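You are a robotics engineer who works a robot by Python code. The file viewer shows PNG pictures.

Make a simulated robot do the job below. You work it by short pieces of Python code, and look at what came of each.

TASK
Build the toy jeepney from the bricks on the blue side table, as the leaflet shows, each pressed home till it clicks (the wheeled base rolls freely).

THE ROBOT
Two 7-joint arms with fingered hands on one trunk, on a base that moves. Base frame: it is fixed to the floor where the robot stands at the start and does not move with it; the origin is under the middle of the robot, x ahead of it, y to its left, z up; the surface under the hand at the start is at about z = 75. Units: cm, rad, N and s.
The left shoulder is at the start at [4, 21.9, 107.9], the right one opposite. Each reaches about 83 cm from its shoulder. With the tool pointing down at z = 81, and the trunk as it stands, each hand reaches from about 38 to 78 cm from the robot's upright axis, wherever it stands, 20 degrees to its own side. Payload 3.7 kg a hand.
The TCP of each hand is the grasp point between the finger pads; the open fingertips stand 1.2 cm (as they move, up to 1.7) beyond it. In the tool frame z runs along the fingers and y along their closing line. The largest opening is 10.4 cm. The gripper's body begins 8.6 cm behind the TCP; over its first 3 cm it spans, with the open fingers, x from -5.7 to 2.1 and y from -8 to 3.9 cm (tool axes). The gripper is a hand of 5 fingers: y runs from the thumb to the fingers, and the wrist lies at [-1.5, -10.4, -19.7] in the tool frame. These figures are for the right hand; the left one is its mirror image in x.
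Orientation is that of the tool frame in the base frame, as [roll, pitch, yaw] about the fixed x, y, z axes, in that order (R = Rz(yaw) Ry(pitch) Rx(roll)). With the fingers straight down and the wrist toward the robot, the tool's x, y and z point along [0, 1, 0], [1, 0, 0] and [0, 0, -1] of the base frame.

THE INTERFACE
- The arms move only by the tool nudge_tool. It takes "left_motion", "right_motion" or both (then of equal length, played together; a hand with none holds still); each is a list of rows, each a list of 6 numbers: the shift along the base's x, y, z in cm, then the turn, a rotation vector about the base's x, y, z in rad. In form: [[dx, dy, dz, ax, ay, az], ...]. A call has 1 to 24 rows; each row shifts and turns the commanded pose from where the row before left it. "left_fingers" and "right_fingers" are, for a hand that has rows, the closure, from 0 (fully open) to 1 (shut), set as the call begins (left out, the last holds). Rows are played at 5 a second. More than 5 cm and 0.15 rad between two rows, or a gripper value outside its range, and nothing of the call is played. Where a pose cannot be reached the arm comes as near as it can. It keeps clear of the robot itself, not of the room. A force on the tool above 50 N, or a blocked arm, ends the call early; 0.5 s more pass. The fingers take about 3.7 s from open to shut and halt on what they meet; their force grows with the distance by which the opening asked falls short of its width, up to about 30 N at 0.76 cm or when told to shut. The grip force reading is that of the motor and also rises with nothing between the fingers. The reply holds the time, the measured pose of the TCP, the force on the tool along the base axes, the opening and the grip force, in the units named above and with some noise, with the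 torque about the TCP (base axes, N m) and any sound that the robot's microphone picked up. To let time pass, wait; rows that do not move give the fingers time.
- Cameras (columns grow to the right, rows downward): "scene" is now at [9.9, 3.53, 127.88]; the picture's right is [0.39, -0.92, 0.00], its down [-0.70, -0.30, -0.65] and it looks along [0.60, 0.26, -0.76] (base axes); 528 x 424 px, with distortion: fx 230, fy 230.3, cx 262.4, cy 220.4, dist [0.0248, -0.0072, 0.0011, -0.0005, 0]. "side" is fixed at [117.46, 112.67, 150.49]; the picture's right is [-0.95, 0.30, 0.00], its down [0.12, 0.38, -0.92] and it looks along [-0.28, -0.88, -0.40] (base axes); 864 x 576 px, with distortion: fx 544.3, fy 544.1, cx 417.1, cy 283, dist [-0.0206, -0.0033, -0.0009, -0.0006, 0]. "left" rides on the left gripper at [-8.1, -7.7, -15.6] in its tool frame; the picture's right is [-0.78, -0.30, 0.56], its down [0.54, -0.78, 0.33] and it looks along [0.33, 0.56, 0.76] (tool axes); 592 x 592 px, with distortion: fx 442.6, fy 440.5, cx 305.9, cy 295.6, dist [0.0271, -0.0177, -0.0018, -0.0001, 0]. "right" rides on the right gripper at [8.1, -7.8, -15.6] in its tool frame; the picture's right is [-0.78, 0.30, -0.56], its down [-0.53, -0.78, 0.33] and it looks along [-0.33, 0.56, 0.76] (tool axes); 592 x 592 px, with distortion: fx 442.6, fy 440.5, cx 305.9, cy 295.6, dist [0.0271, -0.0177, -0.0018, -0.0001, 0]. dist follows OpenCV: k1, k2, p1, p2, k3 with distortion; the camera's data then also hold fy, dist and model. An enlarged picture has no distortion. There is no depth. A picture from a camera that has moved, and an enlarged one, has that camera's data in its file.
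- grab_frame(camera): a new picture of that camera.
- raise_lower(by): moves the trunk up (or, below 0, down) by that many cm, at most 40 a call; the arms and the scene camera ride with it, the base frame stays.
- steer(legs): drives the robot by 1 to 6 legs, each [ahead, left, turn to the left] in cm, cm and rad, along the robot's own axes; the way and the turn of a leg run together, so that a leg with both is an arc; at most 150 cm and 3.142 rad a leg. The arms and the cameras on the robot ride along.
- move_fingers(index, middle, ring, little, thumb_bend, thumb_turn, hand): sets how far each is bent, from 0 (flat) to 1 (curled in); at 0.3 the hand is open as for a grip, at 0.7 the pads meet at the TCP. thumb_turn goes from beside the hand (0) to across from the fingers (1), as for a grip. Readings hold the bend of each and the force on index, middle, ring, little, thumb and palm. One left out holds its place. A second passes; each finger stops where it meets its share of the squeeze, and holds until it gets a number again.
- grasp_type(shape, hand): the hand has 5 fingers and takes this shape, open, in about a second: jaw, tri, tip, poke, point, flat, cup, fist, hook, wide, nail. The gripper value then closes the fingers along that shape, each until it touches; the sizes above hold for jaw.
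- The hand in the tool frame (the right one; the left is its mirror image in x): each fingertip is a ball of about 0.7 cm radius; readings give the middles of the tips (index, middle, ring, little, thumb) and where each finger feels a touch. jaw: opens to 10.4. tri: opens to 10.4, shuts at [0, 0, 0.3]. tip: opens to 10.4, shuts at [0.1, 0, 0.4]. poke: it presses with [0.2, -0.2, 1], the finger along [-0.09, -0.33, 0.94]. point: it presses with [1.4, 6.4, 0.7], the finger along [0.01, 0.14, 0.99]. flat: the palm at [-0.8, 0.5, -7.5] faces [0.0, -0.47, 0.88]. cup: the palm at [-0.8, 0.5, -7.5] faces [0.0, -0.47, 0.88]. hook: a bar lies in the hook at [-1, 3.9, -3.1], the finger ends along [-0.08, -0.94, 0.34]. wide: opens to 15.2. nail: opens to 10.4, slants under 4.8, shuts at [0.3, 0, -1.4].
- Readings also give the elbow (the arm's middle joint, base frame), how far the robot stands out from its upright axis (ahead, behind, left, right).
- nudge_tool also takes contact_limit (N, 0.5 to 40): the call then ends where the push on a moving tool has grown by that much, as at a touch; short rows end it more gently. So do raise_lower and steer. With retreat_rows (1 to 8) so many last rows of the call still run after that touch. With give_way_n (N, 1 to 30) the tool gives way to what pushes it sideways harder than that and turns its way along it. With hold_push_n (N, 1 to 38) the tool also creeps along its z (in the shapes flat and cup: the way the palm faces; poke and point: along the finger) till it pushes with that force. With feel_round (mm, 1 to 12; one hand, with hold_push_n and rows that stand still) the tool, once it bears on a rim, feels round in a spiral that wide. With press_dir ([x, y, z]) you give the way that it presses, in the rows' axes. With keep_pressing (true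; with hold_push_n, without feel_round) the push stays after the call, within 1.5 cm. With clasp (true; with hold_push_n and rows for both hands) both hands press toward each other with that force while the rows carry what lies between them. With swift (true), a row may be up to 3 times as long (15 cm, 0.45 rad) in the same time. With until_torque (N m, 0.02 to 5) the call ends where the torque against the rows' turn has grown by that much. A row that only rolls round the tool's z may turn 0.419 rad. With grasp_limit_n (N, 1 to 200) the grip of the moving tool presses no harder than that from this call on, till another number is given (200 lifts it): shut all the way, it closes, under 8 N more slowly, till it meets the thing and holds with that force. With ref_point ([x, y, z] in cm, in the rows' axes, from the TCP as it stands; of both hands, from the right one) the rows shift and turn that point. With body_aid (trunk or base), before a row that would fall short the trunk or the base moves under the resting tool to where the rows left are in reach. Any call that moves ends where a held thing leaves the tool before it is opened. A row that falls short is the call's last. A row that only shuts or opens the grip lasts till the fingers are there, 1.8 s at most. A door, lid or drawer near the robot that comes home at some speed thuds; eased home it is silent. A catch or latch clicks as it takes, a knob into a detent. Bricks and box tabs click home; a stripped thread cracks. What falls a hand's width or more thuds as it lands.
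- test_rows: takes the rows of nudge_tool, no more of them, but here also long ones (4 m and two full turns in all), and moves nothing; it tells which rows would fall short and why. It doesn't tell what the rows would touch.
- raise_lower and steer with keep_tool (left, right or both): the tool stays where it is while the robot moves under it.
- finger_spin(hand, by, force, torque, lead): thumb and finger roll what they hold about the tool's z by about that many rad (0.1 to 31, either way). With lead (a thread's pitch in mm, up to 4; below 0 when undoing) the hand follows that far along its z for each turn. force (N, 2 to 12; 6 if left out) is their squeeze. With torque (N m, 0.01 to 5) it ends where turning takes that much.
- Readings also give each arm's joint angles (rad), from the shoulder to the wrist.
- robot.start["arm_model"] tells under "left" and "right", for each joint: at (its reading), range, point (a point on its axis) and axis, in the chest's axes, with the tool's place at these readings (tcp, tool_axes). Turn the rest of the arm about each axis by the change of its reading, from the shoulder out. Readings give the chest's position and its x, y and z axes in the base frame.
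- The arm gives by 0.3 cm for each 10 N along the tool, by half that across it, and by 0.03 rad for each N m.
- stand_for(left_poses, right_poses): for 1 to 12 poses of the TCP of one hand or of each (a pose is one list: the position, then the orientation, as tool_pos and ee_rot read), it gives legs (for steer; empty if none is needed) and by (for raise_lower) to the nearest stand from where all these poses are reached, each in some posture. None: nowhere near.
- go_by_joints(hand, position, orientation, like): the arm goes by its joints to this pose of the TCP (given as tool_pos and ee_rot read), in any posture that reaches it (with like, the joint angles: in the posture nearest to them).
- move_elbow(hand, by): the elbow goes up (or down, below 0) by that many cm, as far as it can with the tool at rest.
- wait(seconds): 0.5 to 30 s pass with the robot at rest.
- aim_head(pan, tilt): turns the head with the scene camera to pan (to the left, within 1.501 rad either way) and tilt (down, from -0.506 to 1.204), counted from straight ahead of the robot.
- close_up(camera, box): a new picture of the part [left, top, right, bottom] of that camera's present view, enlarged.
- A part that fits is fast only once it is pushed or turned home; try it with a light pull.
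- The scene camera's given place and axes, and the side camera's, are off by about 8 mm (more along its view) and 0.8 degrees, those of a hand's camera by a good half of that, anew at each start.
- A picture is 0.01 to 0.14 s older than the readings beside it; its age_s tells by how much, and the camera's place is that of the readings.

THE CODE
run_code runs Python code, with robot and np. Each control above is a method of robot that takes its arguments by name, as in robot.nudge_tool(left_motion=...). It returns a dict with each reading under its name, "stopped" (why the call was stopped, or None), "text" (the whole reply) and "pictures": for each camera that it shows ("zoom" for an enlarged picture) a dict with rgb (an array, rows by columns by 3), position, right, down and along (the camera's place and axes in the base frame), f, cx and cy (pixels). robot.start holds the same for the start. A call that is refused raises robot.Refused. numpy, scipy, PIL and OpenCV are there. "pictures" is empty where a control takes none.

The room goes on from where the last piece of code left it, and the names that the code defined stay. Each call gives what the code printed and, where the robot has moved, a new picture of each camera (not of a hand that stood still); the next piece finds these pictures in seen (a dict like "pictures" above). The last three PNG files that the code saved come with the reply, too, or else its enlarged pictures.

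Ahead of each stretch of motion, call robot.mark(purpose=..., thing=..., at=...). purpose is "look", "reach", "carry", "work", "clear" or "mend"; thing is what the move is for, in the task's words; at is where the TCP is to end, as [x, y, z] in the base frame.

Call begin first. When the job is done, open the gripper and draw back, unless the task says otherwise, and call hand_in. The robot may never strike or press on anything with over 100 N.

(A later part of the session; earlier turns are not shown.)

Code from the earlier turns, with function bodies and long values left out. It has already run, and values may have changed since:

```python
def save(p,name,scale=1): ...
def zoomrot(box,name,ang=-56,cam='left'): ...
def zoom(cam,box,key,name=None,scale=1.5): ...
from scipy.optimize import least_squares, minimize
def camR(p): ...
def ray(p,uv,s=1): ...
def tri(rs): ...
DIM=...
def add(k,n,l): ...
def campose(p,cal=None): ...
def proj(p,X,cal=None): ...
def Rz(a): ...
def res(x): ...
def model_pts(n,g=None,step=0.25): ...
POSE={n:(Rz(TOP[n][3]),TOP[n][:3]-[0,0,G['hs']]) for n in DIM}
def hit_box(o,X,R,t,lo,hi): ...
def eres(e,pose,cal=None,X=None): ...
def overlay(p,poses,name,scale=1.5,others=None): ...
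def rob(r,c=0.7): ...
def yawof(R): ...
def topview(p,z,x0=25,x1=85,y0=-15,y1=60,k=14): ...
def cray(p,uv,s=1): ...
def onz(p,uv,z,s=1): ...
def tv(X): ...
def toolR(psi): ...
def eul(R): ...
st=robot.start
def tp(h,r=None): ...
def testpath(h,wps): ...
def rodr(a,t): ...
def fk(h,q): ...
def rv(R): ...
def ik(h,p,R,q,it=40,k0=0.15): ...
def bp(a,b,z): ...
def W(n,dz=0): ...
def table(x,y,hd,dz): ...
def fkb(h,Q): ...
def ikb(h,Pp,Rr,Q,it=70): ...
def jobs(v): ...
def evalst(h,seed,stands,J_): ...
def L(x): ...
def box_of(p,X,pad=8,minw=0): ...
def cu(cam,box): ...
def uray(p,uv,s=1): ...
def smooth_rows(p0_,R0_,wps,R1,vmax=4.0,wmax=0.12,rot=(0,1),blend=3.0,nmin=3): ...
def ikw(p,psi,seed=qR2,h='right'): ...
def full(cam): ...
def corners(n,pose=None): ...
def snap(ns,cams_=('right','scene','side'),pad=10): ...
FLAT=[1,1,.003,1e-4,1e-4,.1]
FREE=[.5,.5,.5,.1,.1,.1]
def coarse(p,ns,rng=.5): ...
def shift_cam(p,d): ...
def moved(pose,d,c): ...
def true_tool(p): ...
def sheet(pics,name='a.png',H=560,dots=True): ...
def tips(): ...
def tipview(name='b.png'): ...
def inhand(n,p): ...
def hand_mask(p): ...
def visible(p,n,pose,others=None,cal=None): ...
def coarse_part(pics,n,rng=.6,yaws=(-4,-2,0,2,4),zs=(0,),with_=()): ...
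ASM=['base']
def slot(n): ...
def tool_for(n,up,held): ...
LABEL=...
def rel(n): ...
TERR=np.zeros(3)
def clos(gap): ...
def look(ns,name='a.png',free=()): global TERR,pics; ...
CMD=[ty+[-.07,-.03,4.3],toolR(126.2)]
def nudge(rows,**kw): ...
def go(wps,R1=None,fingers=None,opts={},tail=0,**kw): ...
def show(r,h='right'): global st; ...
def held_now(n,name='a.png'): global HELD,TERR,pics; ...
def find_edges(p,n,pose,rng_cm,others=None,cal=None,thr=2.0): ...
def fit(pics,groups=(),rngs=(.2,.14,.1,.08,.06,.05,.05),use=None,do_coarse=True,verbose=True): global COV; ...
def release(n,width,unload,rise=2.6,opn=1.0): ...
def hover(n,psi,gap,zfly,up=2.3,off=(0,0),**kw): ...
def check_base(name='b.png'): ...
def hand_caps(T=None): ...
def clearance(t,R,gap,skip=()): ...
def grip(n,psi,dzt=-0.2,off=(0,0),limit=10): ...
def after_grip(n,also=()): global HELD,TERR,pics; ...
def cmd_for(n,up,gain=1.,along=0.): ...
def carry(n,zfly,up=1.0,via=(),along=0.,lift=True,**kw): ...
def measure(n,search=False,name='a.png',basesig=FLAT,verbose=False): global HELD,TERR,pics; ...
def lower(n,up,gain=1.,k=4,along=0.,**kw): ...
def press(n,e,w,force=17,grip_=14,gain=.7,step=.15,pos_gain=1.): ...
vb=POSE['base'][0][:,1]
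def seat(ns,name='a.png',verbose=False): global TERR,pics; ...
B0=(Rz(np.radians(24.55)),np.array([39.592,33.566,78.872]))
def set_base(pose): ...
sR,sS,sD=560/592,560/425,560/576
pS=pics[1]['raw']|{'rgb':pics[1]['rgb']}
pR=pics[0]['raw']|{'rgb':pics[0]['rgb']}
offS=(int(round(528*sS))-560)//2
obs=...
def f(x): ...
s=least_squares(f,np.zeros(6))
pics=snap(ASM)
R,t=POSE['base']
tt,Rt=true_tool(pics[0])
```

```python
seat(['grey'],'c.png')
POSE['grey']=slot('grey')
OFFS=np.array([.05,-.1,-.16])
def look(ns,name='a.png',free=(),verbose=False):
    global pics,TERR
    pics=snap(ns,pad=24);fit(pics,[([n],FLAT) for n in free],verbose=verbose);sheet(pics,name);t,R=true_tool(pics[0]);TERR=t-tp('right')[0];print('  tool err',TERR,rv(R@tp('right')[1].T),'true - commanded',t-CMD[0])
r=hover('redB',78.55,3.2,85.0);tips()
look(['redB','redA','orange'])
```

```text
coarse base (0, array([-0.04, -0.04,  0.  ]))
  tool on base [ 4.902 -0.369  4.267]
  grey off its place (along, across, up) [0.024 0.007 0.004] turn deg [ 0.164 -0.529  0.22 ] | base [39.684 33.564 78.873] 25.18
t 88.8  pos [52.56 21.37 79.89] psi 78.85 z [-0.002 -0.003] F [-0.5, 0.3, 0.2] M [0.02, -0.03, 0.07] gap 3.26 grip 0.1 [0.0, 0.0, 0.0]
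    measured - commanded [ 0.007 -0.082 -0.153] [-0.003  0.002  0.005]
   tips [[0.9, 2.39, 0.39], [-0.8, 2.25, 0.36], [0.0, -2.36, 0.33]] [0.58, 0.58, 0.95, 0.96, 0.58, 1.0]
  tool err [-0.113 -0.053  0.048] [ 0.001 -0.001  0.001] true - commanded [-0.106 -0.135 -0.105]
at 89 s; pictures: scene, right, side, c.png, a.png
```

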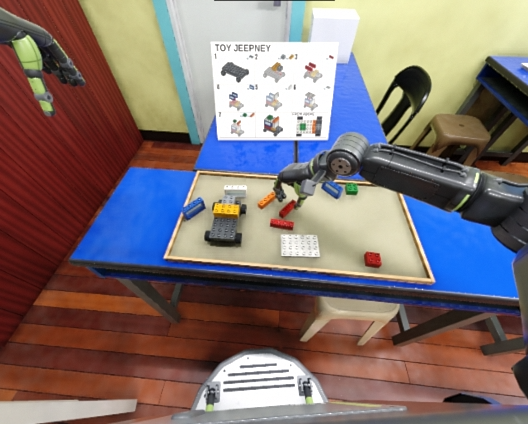

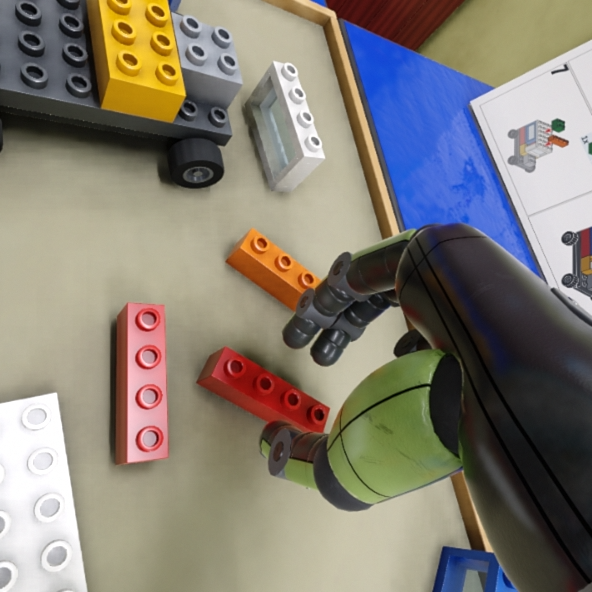

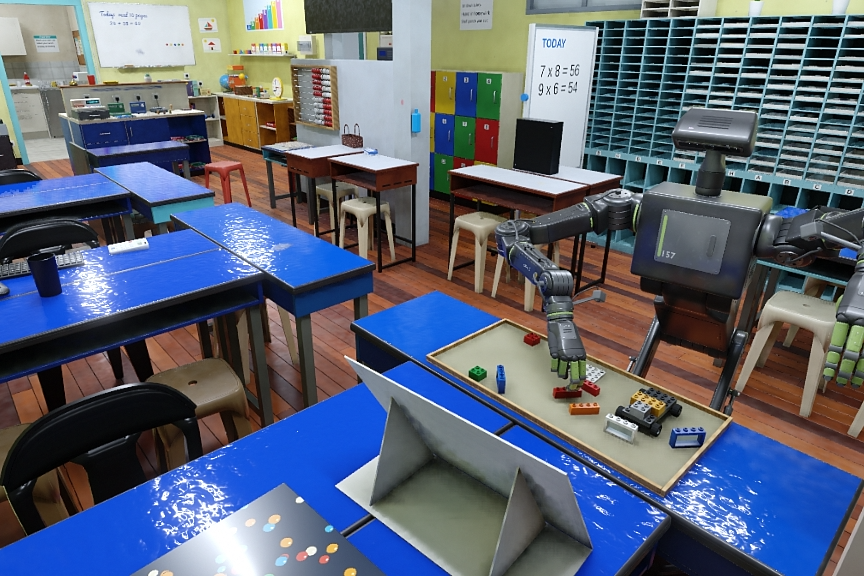

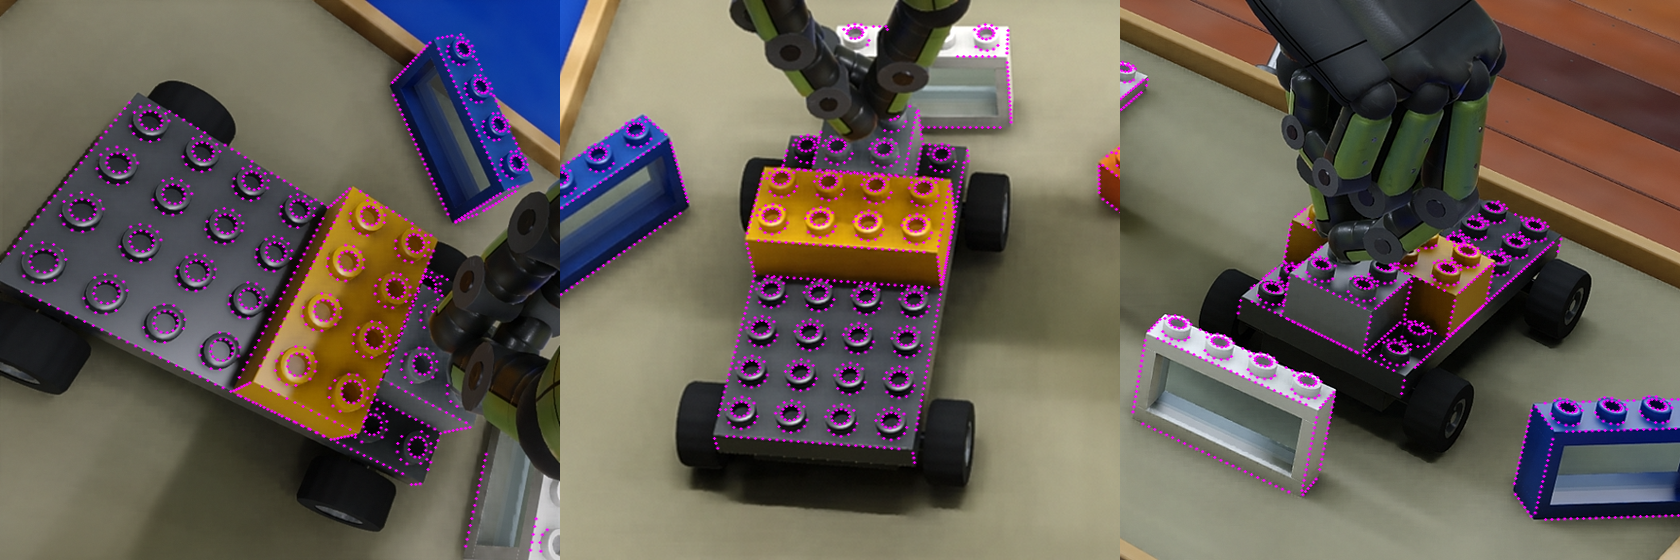

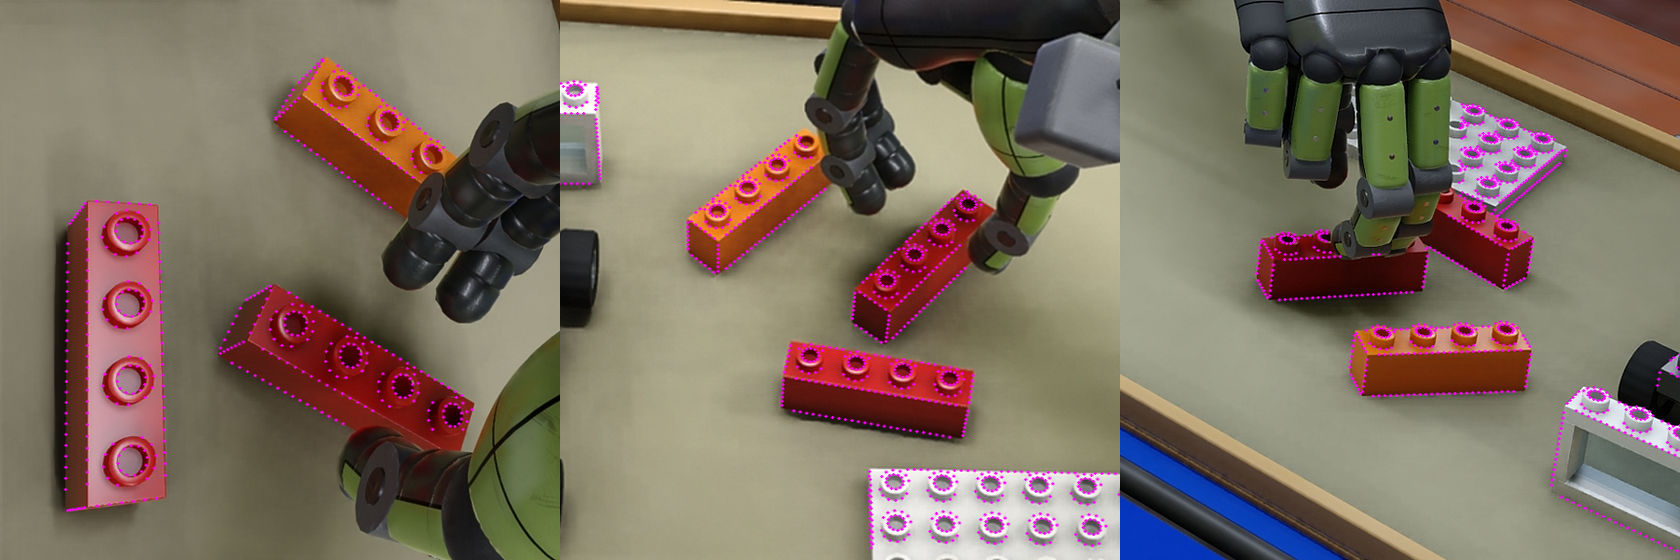

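```python
r=grip('redB',78.4,-.03,(0,.03),limit=8);after_grip('redB',['redA'])
```

```text
clearance {'redB': (0.76, 10), 'orange': (1.36, 4)}
t 90.3  pos [52.78 21.33 77.36] psi 78.28 z [-0.008  0.003] F [0.0, -0.1, -0.3] M [0.03, -0.01, -0.02] gap 3.26 grip 0.0 [0.1, 0.0, 0.0]
    measured - commanded [ 0.065 -0.186 -0.298] [ 0.003  0.008 -0.002]
t 92.0  pos [52.77 21.34 77.36] psi 78.28 z [-0.008  0.003] F [-0.2, 0.02, -0.01] M [0.04, 0.01, 0.01] gap 1.29 grip 7.4 [3.3, 4.0, 7.2]
    right_touch : [[0.92, 0.85, 0.39], [-0.8, 0.72, 0.28], None, None, [0.06, -0.83, 0.3]]
    measured - commanded [ 0.055 -0.176 -0.298] [ 0.003  0.008 -0.002]
   tips [[0.86, 1.27, 0.37], [-0.9, 1.32, 0.34], [0.04, -1.37, 0.26]] [0.66, 0.66, 0.97, 0.99, 0.65, 1.0]
  coarse redB (-2, array([-0., -0.,  0.]))
  in tool: top middle [ 0.077  0.102 -0.224] up [ 0.01   0.017 -1.   ] x [-1.    -0.012 -0.01 ] | tool err [-0.105 -0.078  0.036]
at 92 s; pictures: scene, right, side, a.png
```

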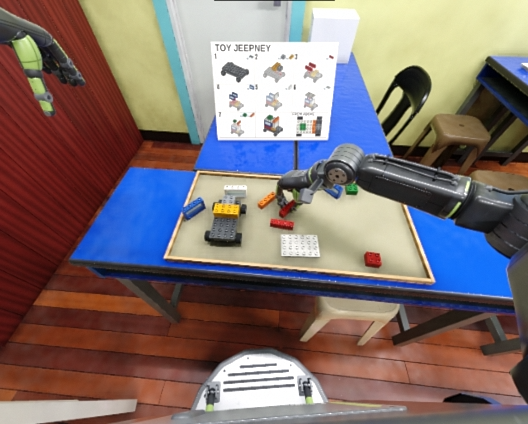

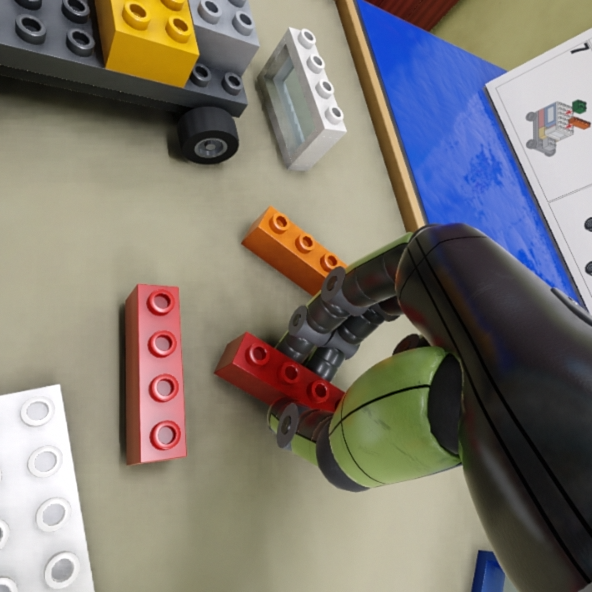

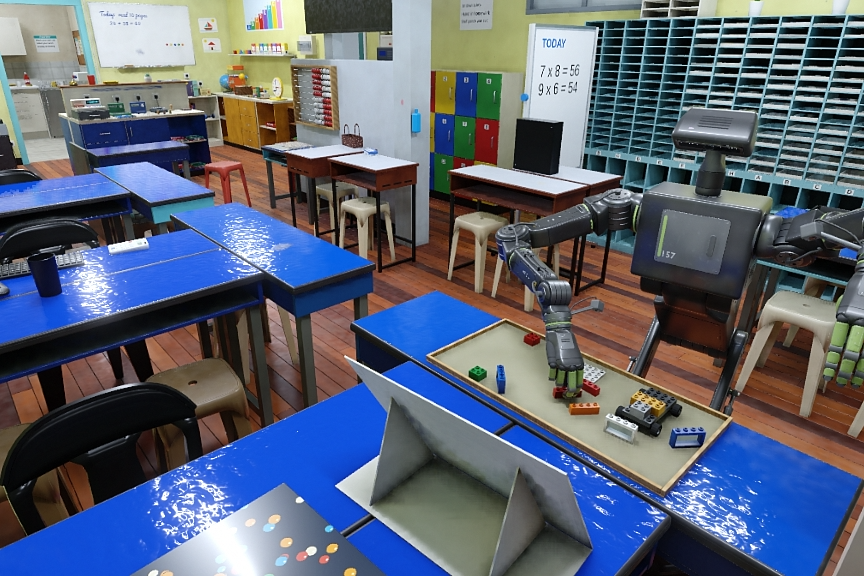

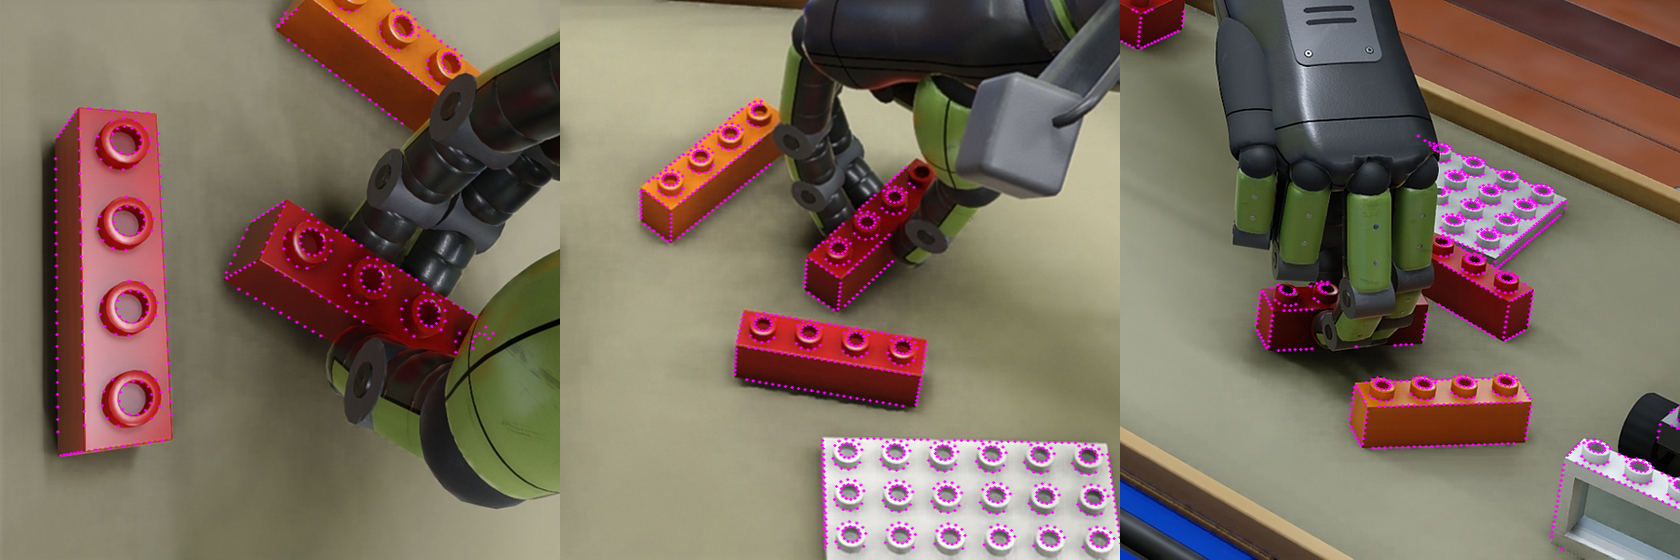

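```python
r=carry('redB',84.5,up=1.3,along=-.55,via=[[44,25,84.5]]);tips()
if not r['stopped']: e,w=measure('redB',True)
```

```text
clearance at the place {'base': (0.1, 10), 'yellow': (1.5, 6)}
t 95.5  pos [35.51 34.27 81.85] psi 116.05 z [-0.016  0.013] F [0.6, -0.2, -0.5] M [0.01, 0.02, 0.0] gap 1.23 grip 8.1 [3.3, 3.8, 7.2]
    right_touch : [[0.89, 0.72, 0.32], [-0.77, 0.75, 0.31], None, None, [0.0, -0.84, 0.32]]
    measured - commanded [ 0.08  -0.069 -0.278] [-0.     0.004  0.001]
   tips [[0.86, 1.27, 0.37], [-0.9, 1.32, 0.34], [0.04, -1.37, 0.26]] [0.66, 0.66, 1.0, 1.0, 0.65, 1.0]
  coarse base (0, array([ 0.02, -0.04,  0.  ]))
  coarse redB (0, array([ 0.06, -0.06,  0.  ]))
  in tool: top middle [ 0.031  0.021 -0.224] up [ 0.011  0.021 -1.   ] x [-1.    -0.014 -0.012] | tool err [-0.194 -0.113 -0.008]
  redB off its place (along, across, up) [-0.537  0.013  1.276] turn deg [-0.043  0.021  0.059] | base [39.692 33.568 78.871] 25.23
at 96 s; pictures: scene, right, side, a.png
```

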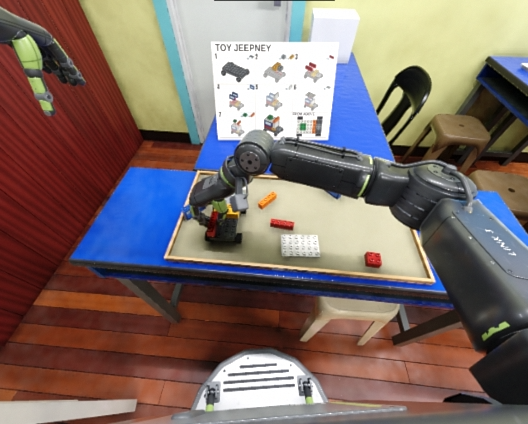

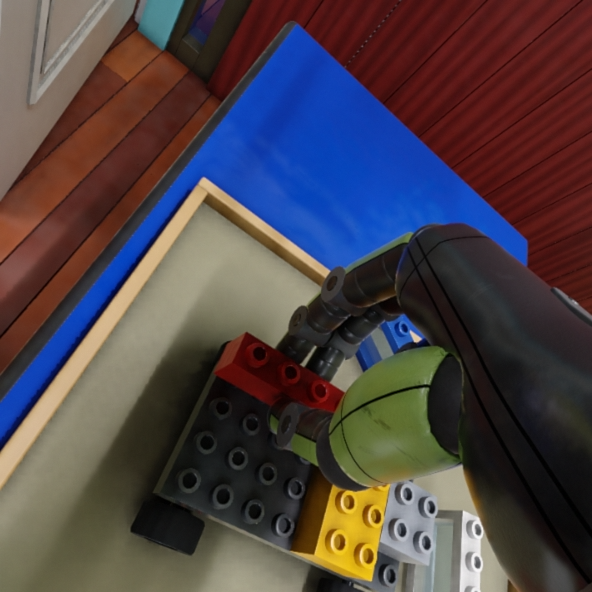

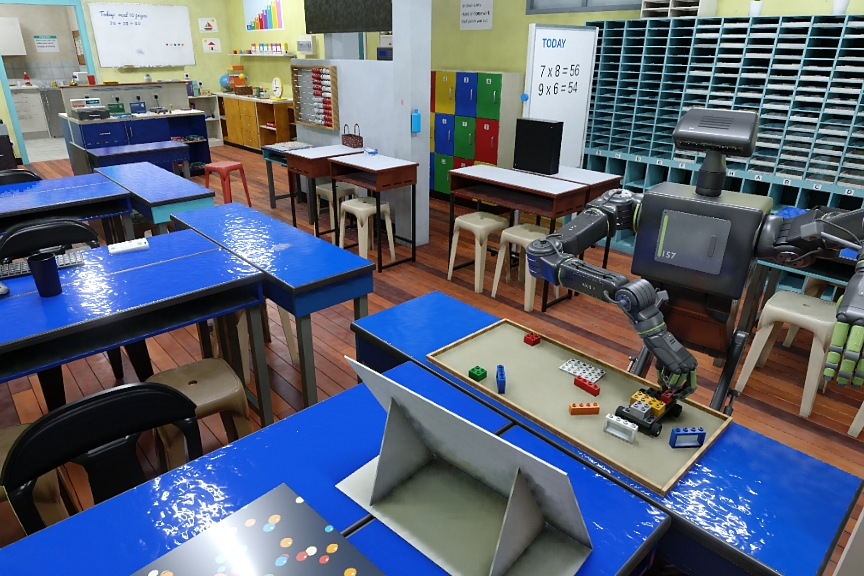

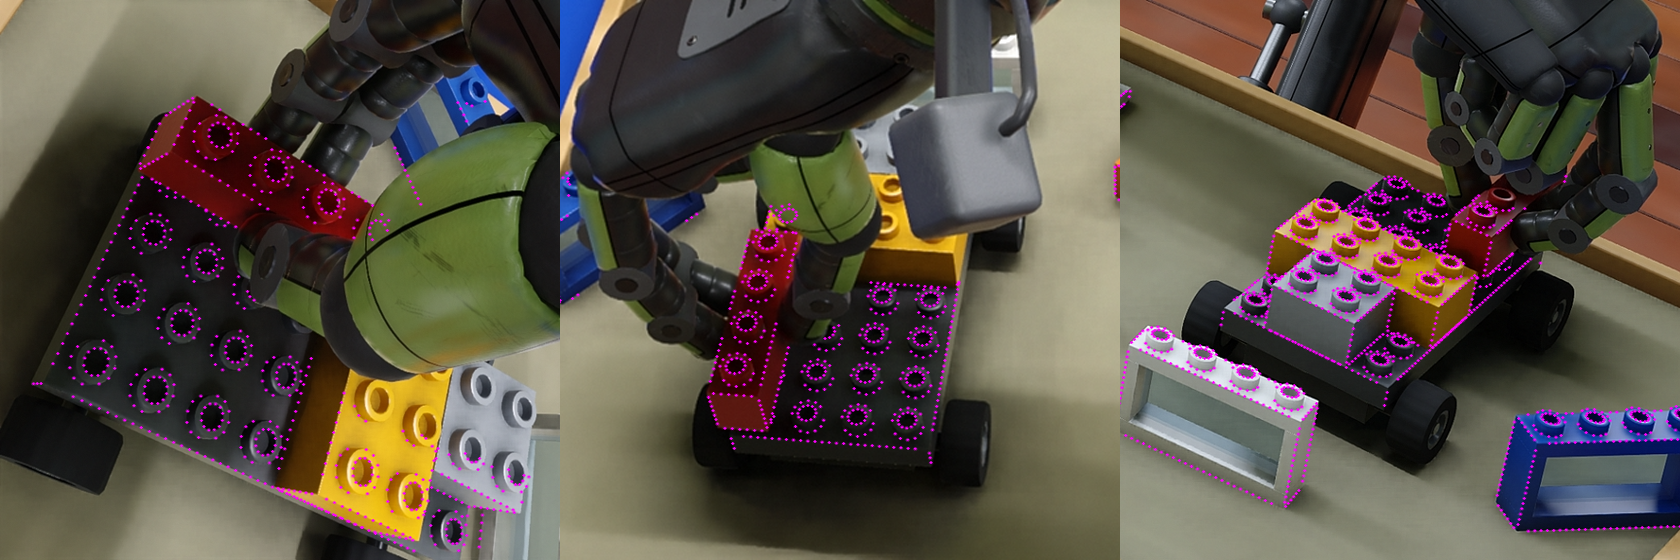

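```python
def press(n,e,w,force=17,grip_=14,gain=.5,step=.16,side=.12):
    Rb_=POSE['base'][0];ww=-Rb_@w*gain;tt=tp('right')[0]+TERR;arm=tt-(POSE[n][1]-POSE[n][0][:,2]*DIM[n][2])
    c=-Rb_@[e[0]-.01,e[1],0]+np.cross(ww,arm);d=e[2]+force/15.5-.06;k=max(2,int(np.ceil(d/step)))
    robot.mark(purpose='work',thing=LABEL[n],at=L(tt+c-[0,0,e[2]]))
    return nudge([np.r_[c[:2],-.06,ww]]+[[0,-side*d/k*(i>0),-d/k,0,0,0] for i in range(k)]+[[0]*6]*2,right_fingers=1.0,grasp_limit_n=grip_)
def good(e,w): return np.abs(e[:2]).max()<.12 and np.degrees(np.abs(w)).max()<1.3
r=lower('redB',.58,gain=0,along=-.03);e,w=measure('redB',True,'b.png')
if good(e,w):
    r=press('redB',e,w,force=15,grip_=13);tips();e,w=measure('redB',True)
```

```text
t 96.5  pos [36.   34.51 81.38] psi 116.05 z [-0.016  0.013] F [0.9, 0.4, -0.3] M [0.03, 0.02, -0.03] gap 1.23 grip 7.7 [3.2, 3.8, 7.1]
    right_touch : [[0.9, 0.85, 0.4], [-0.77, 0.74, 0.34], None, None, [-0.05, -0.81, 0.34]]
    measured - commanded [ 0.106 -0.034 -0.052] [-0.     0.004  0.001]
  coarse base (0, array([ 0.02, -0.04,  0.  ]))
  coarse redB (0, array([-0.12, -0.18,  0.  ]))
  in tool: top middle [ 0.206 -0.046 -0.159] up [ 0.013  0.019 -1.   ] x [-1.    -0.016 -0.013] | tool err [-0.084 -0.013 -0.053]
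  redB off its place (along, across, up) [-0.021  0.     0.697] turn deg [-0.011 -0.105 -0.09 ] | base [39.694 33.567 78.871] 25.24
t 99.4  pos [35.99 34.61 80.5 ] psi 116.05 z [-0.013  0.022] F [0.27, 0.1, 15.37] M [-0.01, -0.02, -0.03] gap 1.18 grip 13.0 [6.9, 7.7, 16.7]
    right_touch : [[0.79, 0.8, 0.29], [-0.82, 0.74, 0.41], None, None, [0.04, -0.96, 0.38]]
    heard : click
    measured - commanded [0.066 0.227 0.732] [0.009 0.    0.   ]
   tips [[0.8, 1.23, 0.38], [-0.77, 1.22, 0.41], [-0.04, -1.29, 0.35]] [0.66, 0.66, 1.0, 1.0, 0.66, 1.0]
  coarse base (0, array([ 0.02, -0.04,  0.  ]))
  coarse redB (0, array([ 0.06, -0.06,  0.15]))
  in tool: top middle [ 0.148 -0.112 -0.278] up [ 0.005  0.03  -1.   ] x [-1.    -0.019 -0.006] | tool err [-0.119 -0.046  0.015]
  redB off its place (along, across, up) [0.001 0.005 0.001] turn deg [-0.154  0.01  -0.283] | base [39.713 33.577 78.87 ] 25.25
at 99 s; pictures: scene, right, side, b.png, a.png
```

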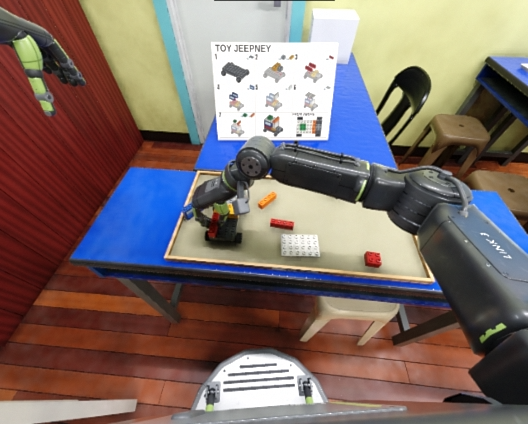

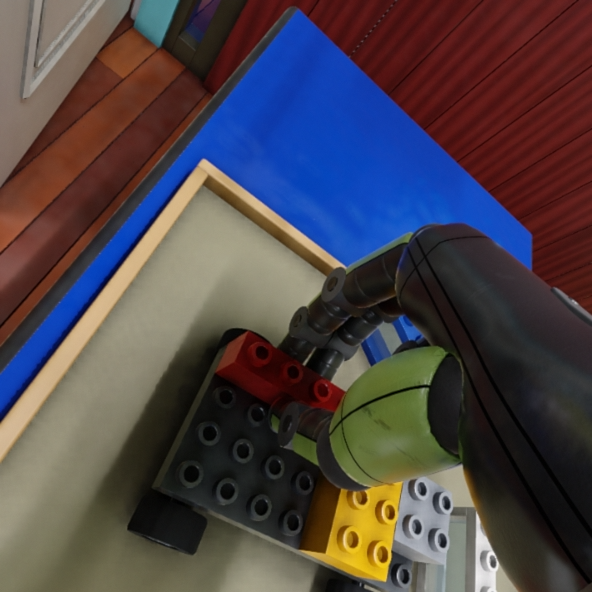

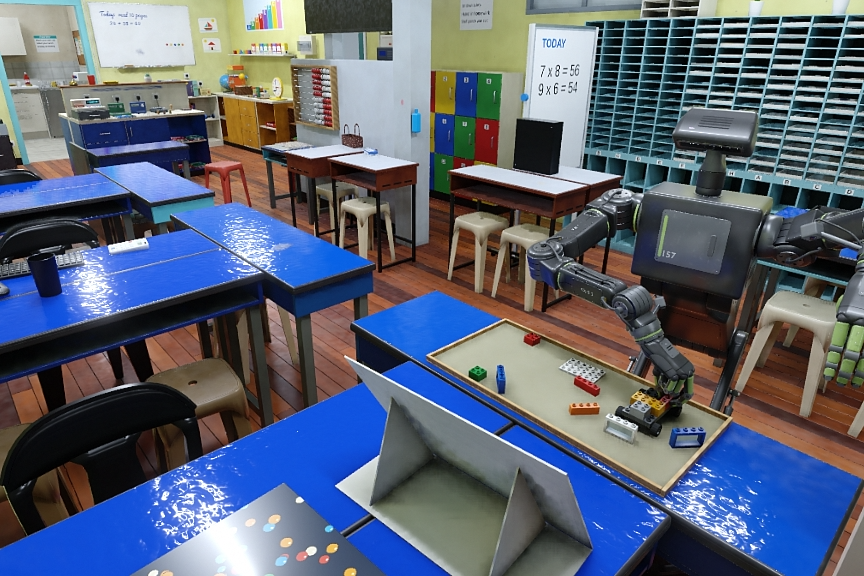

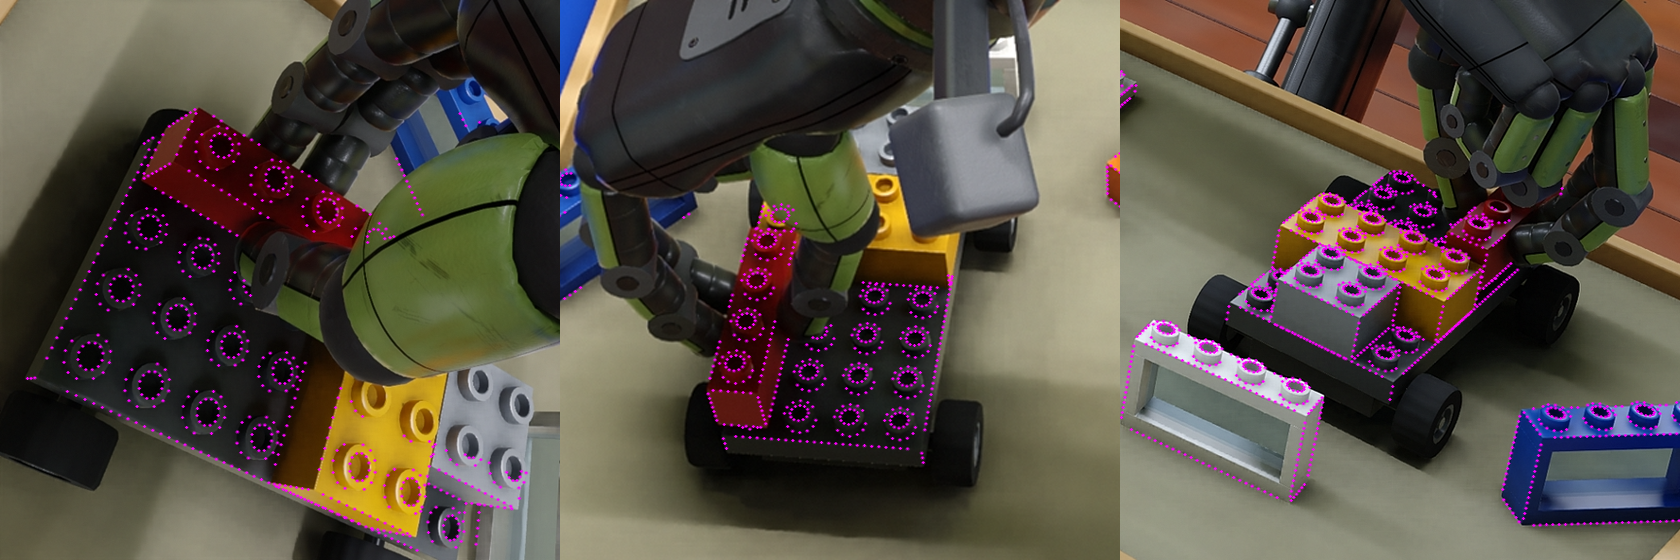

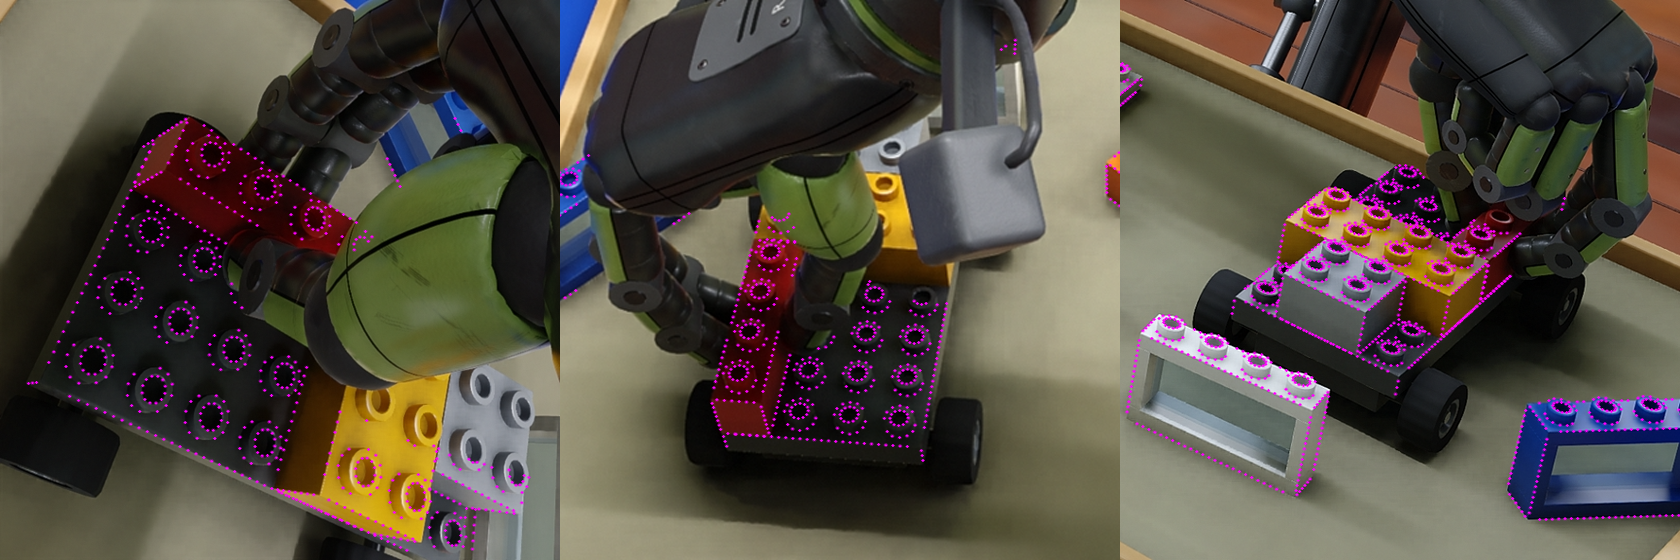

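```python
tt,Rt=true_tool(pics[0])
for nm,a,b in[('dip',(271,103),(677,338)),('pip',(330,40),(633,295)),('thumb',(255,274),(822,313))]:
    X,er=tri([cray(pics[0],np.array(a)/sR),cray(pics[1],np.array([b[0]-560+offS,b[1]])/sS)]);print(nm,Rt.T@(X-tt),er)
def release(n,width,unload,rise=2.6,opn=0.9,side=.12):
    POSE[n]=slot(n)
    if n not in ASM: ASM.append(n)
    robot.mark(purpose='clear',thing=LABEL[n],at=L(CMD[0]+[0,0,unload+rise]))
    k=max(2,int(np.ceil(unload/.4)));r=nudge([[0,side*unload/k,unload/k,0,0,0]]*k)
    z=np.array([0,0,0,0,.1,.25,.35,.3])*rise
    return nudge([[0,0,a,0,0,0] for a in z],right_fingers=clos(width+opn))
OFFS=np.array([-.03,-.15,-.2])
r=release('redB',1.6,.95)
r=hover('redA',18.45,3.0,85.0,wmax=.135,rot=(.05,.85));tips();print(r['right_joint angles'])
look(['redA','orange']);check_base()
```

```text
dip [ 1.604  1.99  -0.846] [0.06, 0.06]
pip [ 1.766  2.907 -3.163] [0.06, 0.06]
thumb [ 1.186 -2.619 -2.205] [0.03, 0.03]
t 100.3  pos [36.05 34.5  80.66] psi 115.93 z [-0.015  0.015] F [-1.0, -0.4, 0.7] M [0.0, 0.01, 0.0] gap 1.12 grip 13.4 [5.8, 6.4, 12.3]
    right_touch : [[0.74, 0.75, 0.43], [-0.85, 0.73, 0.33], None, None, [0.03, -0.81, 0.29]]
    measured - commanded [ 0.126  0.003 -0.058] [ 0.003  0.002 -0.002]
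t 103.3  pos [36.   34.39 83.22] psi 115.99 z [-0.015  0.012] F [0.1, 0.2, -0.2] M [-0.03, 0.03, 0.0] gap 2.61 grip 0.0 [0.1, 0.0, 0.0]
    measured - commanded [ 0.076 -0.107 -0.098] [-0.001  0.002 -0.001]
t 107.3  pos [46.86 20.42 79.95] psi 18.58 z [0.002 0.003] F [0.7, -0.4, -0.6] M [0.01, 0.02, -0.02] gap 3.06 grip 0.1 [0.0, 0.1, 0.0]
    measured - commanded [ 0.079 -0.07  -0.134] [ 0.003 -0.002  0.002]
   tips [[0.96, 2.19, 0.44], [-0.88, 2.34, 0.36], [-0.05, -2.27, 0.29]] [0.58, 0.58, 0.95, 0.96, 0.59, 1.0]
[1.285, 0.517, -1.524, 1.979, 0.658, -1.66, 1.677]
  tool err [-0.136 -0.01   0.12 ] [-0.001  0.     0.001] true - commanded [-0.058 -0.08  -0.014]
  coarse base (0, array([-0.04, -0.04,  0.  ]))
  base [39.722 33.582 78.871] 25.198383502392602
at 107 s; pictures: scene, right, side, a.png, b.png
```

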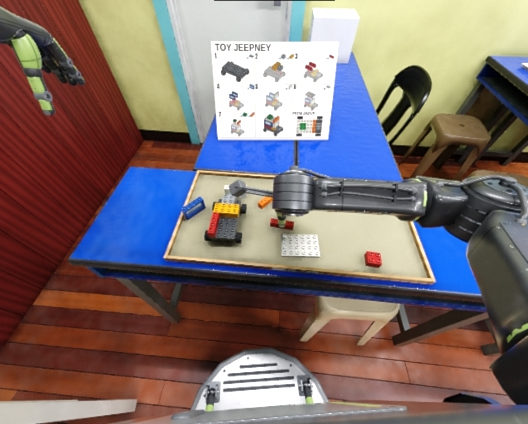

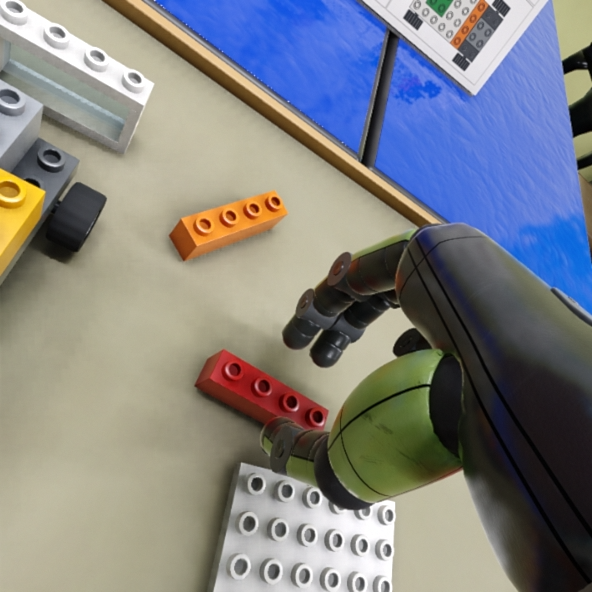

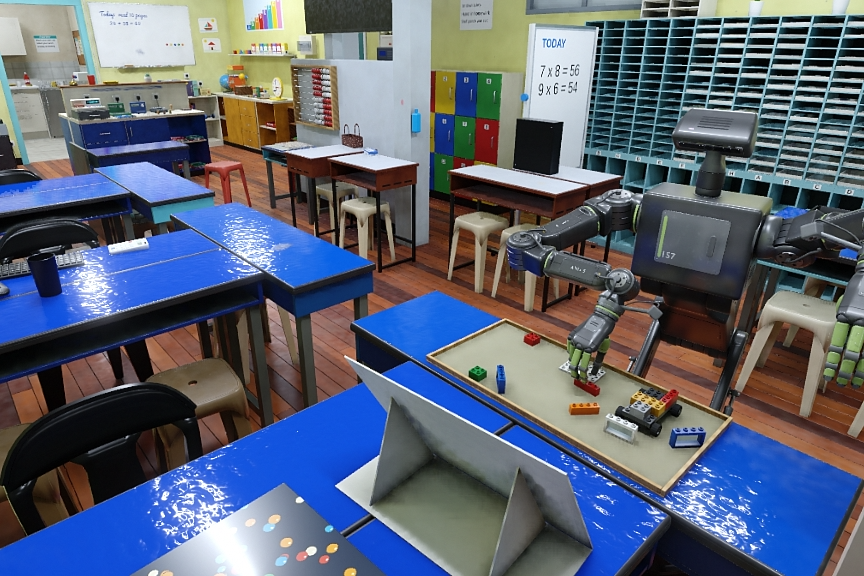

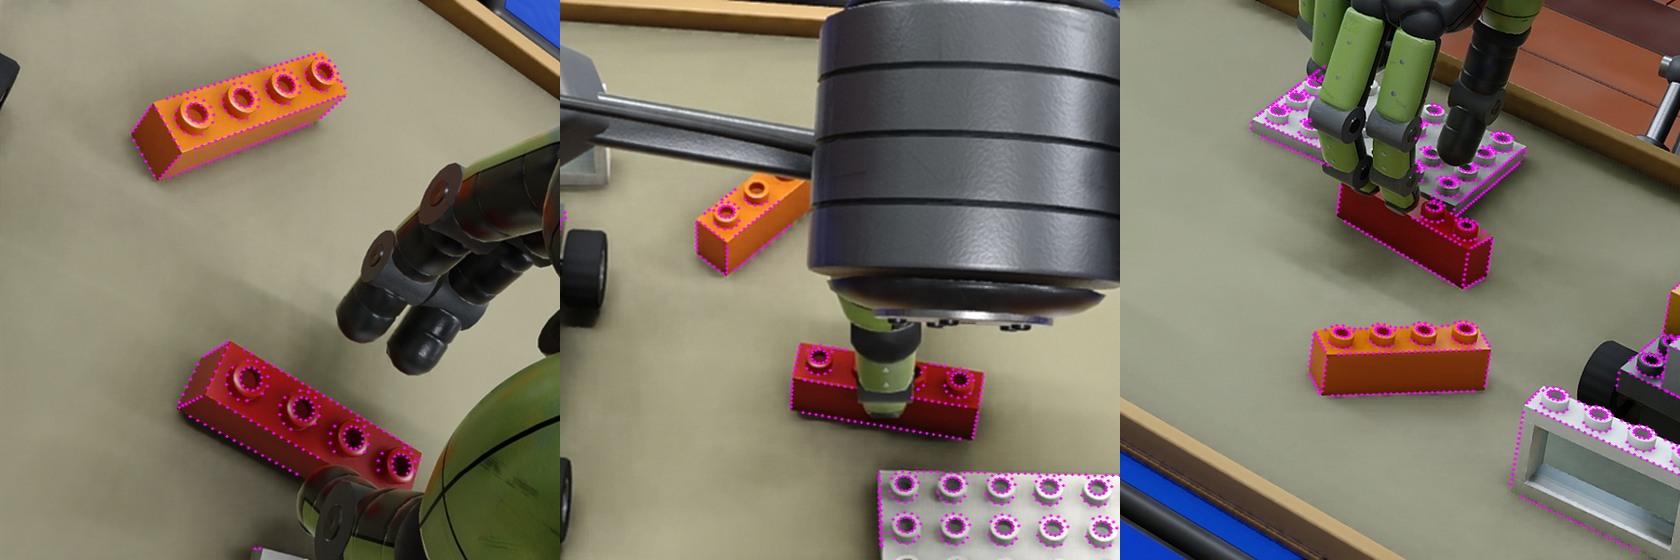

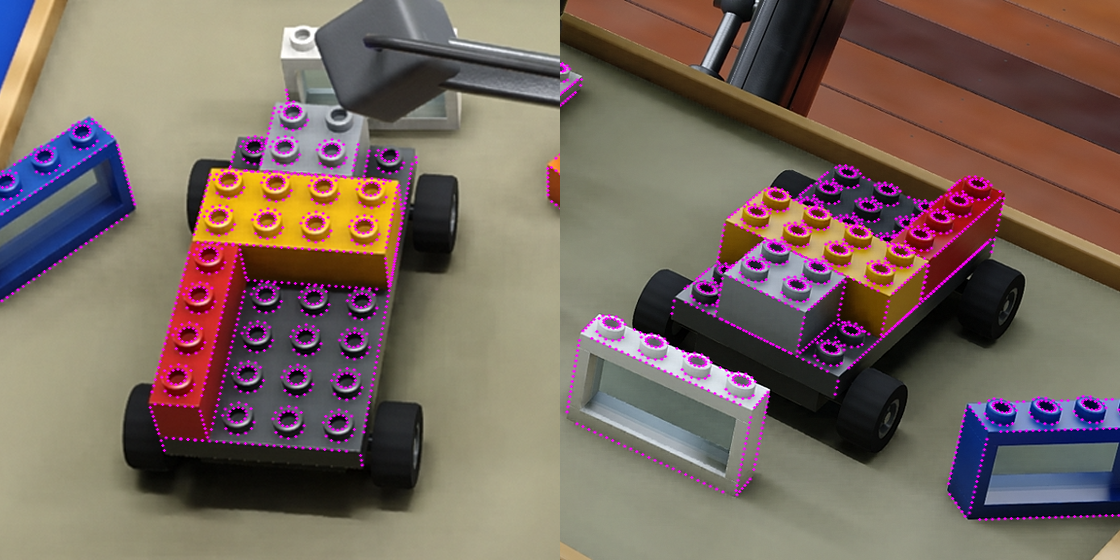

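```python
def hand_caps(T=None):
    T=np.array(st['right_fingertips']) if T is None else T;c=[]
    for i in(0,1):
        y=T[i][1];k1=T[i]+[0,.85-.1*y,-1.2];k2=np.array([T[i][0]*1.05,2.15+.62*y,-3.15]);k3=np.array([T[i][0]*1.2,2.0,-7.3])
        c+=[(T[i],k1,.86,.95),(k1,k2,.95,1.1),(k2,k3,1.1,1.3)]
    c+=[(np.array([-2.6,1.0,-3.]),np.array([-2.6,2.0,-7.2]),1.15,1.2),(np.array([-2.6,1.0,-3.]),np.array([-2.5,-1.1,-4.]),1.15,1.),(np.array([-4.1,.7,-4.]),np.array([-4.4,1.5,-7.6]),1.1,1.2),(np.array([-4.1,.7,-4.]),np.array([-3.8,-1.3,-4.7]),1.1,1.)]
    k1=T[4]+[0,-.27*(5.9+T[4][1]),-2.5];k2=np.array([.4,-2.9+.3*T[4][1],-5.8]);k3=np.array([.9,-3.2,-9])
    c+=[(T[4],k1,.88,1.1),(k1,k2,1.1,1.3),(k2,k3,1.5,2.0),(np.array([-1.5,0.5,-9.5]),np.array([-1.5,-10.4,-19.7]),3.3,4)]
    return c
def grip(n,psi,dzt=-0.2,off=(0,0),limit=10,short=.1,tol=.1,also=(),minc=.1):
    R1=toolR(psi);t=POSE[n][1]+[0,0,dzt]+R1@[off[0],off[1],0];cl=clearance(t,R1,st['right_finger_gap']);print('  clearance',cl)
    assert all(v[0]>minc for v in cl.values())
    tgt=CMD[0]+t-(tp('right')[0]+TERR)+[0,0,short]
    r=go([np.r_[tgt[:2],(CMD[0][2]+tgt[2])/2],tgt],R1,vmax=.8)
    if r['stopped']: return r
    look([n,*also]);d=t-(tp('right')[0]+TERR);print('  left to go',d)
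    if abs(d[2])>tol or np.abs(d[:2]).max()>.2: r=nudge([np.r_[d,0,0,0]])
    r=nudge([[0]*6],right_fingers=1.0,grasp_limit_n=limit);tips();after_grip(n,also);return r
r=grip('redA',18.45,-.07,(0,.05),limit=8,also=['orange'])
```

```text
clearance {'redA': (0.66, 10), 'roof': (0.39, 10)}
t 108.7  pos [46.93 20.43 77.46] psi 18.58 z [0.002 0.003] F [-0.2, 0.2, 0.0] M [-0.01, 0.0, 0.02] gap 3.06 grip 0.0 [0.1, 0.0, 0.0]
    measured - commanded [ 0.074 -0.006 -0.168] [ 0.003 -0.002  0.002]
  tool err [-0.231 -0.146  0.04 ] [-0.003  0.     0.001] true - commanded [-0.157 -0.152 -0.128]
  left to go [0.1   0.072 0.014]
t 110.6  pos [46.92 20.42 77.47] psi 18.58 z [0.002 0.003] F [0.09, -0.11, 0.01] M [0.0, -0.02, -0.03] gap 1.26 grip 8.2 [3.0, 4.2, 7.2]
    right_touch : [[0.95, 0.8, 0.29], [-0.85, 0.75, 0.5], None, None, [0.03, -0.83, 0.36]]
    measured - commanded [ 0.064 -0.016 -0.158] [ 0.003 -0.002  0.002]
   tips [[0.85, 1.34, 0.43], [-0.93, 1.26, 0.45], [0.01, -1.35, 0.25]] [0.65, 0.66, 0.99, 1.0, 0.65, 1.0]
  coarse redA (-4, array([ 0.12, -0.  ,  0.  ]))
  in tool: top middle [ 0.049  0.168 -0.151] up [-0.006  0.017 -1.   ] x [ 0.996  0.085 -0.004] | tool err [-0.226 -0.154  0.035]
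at 111 s; pictures: scene, right, side, a.png
```

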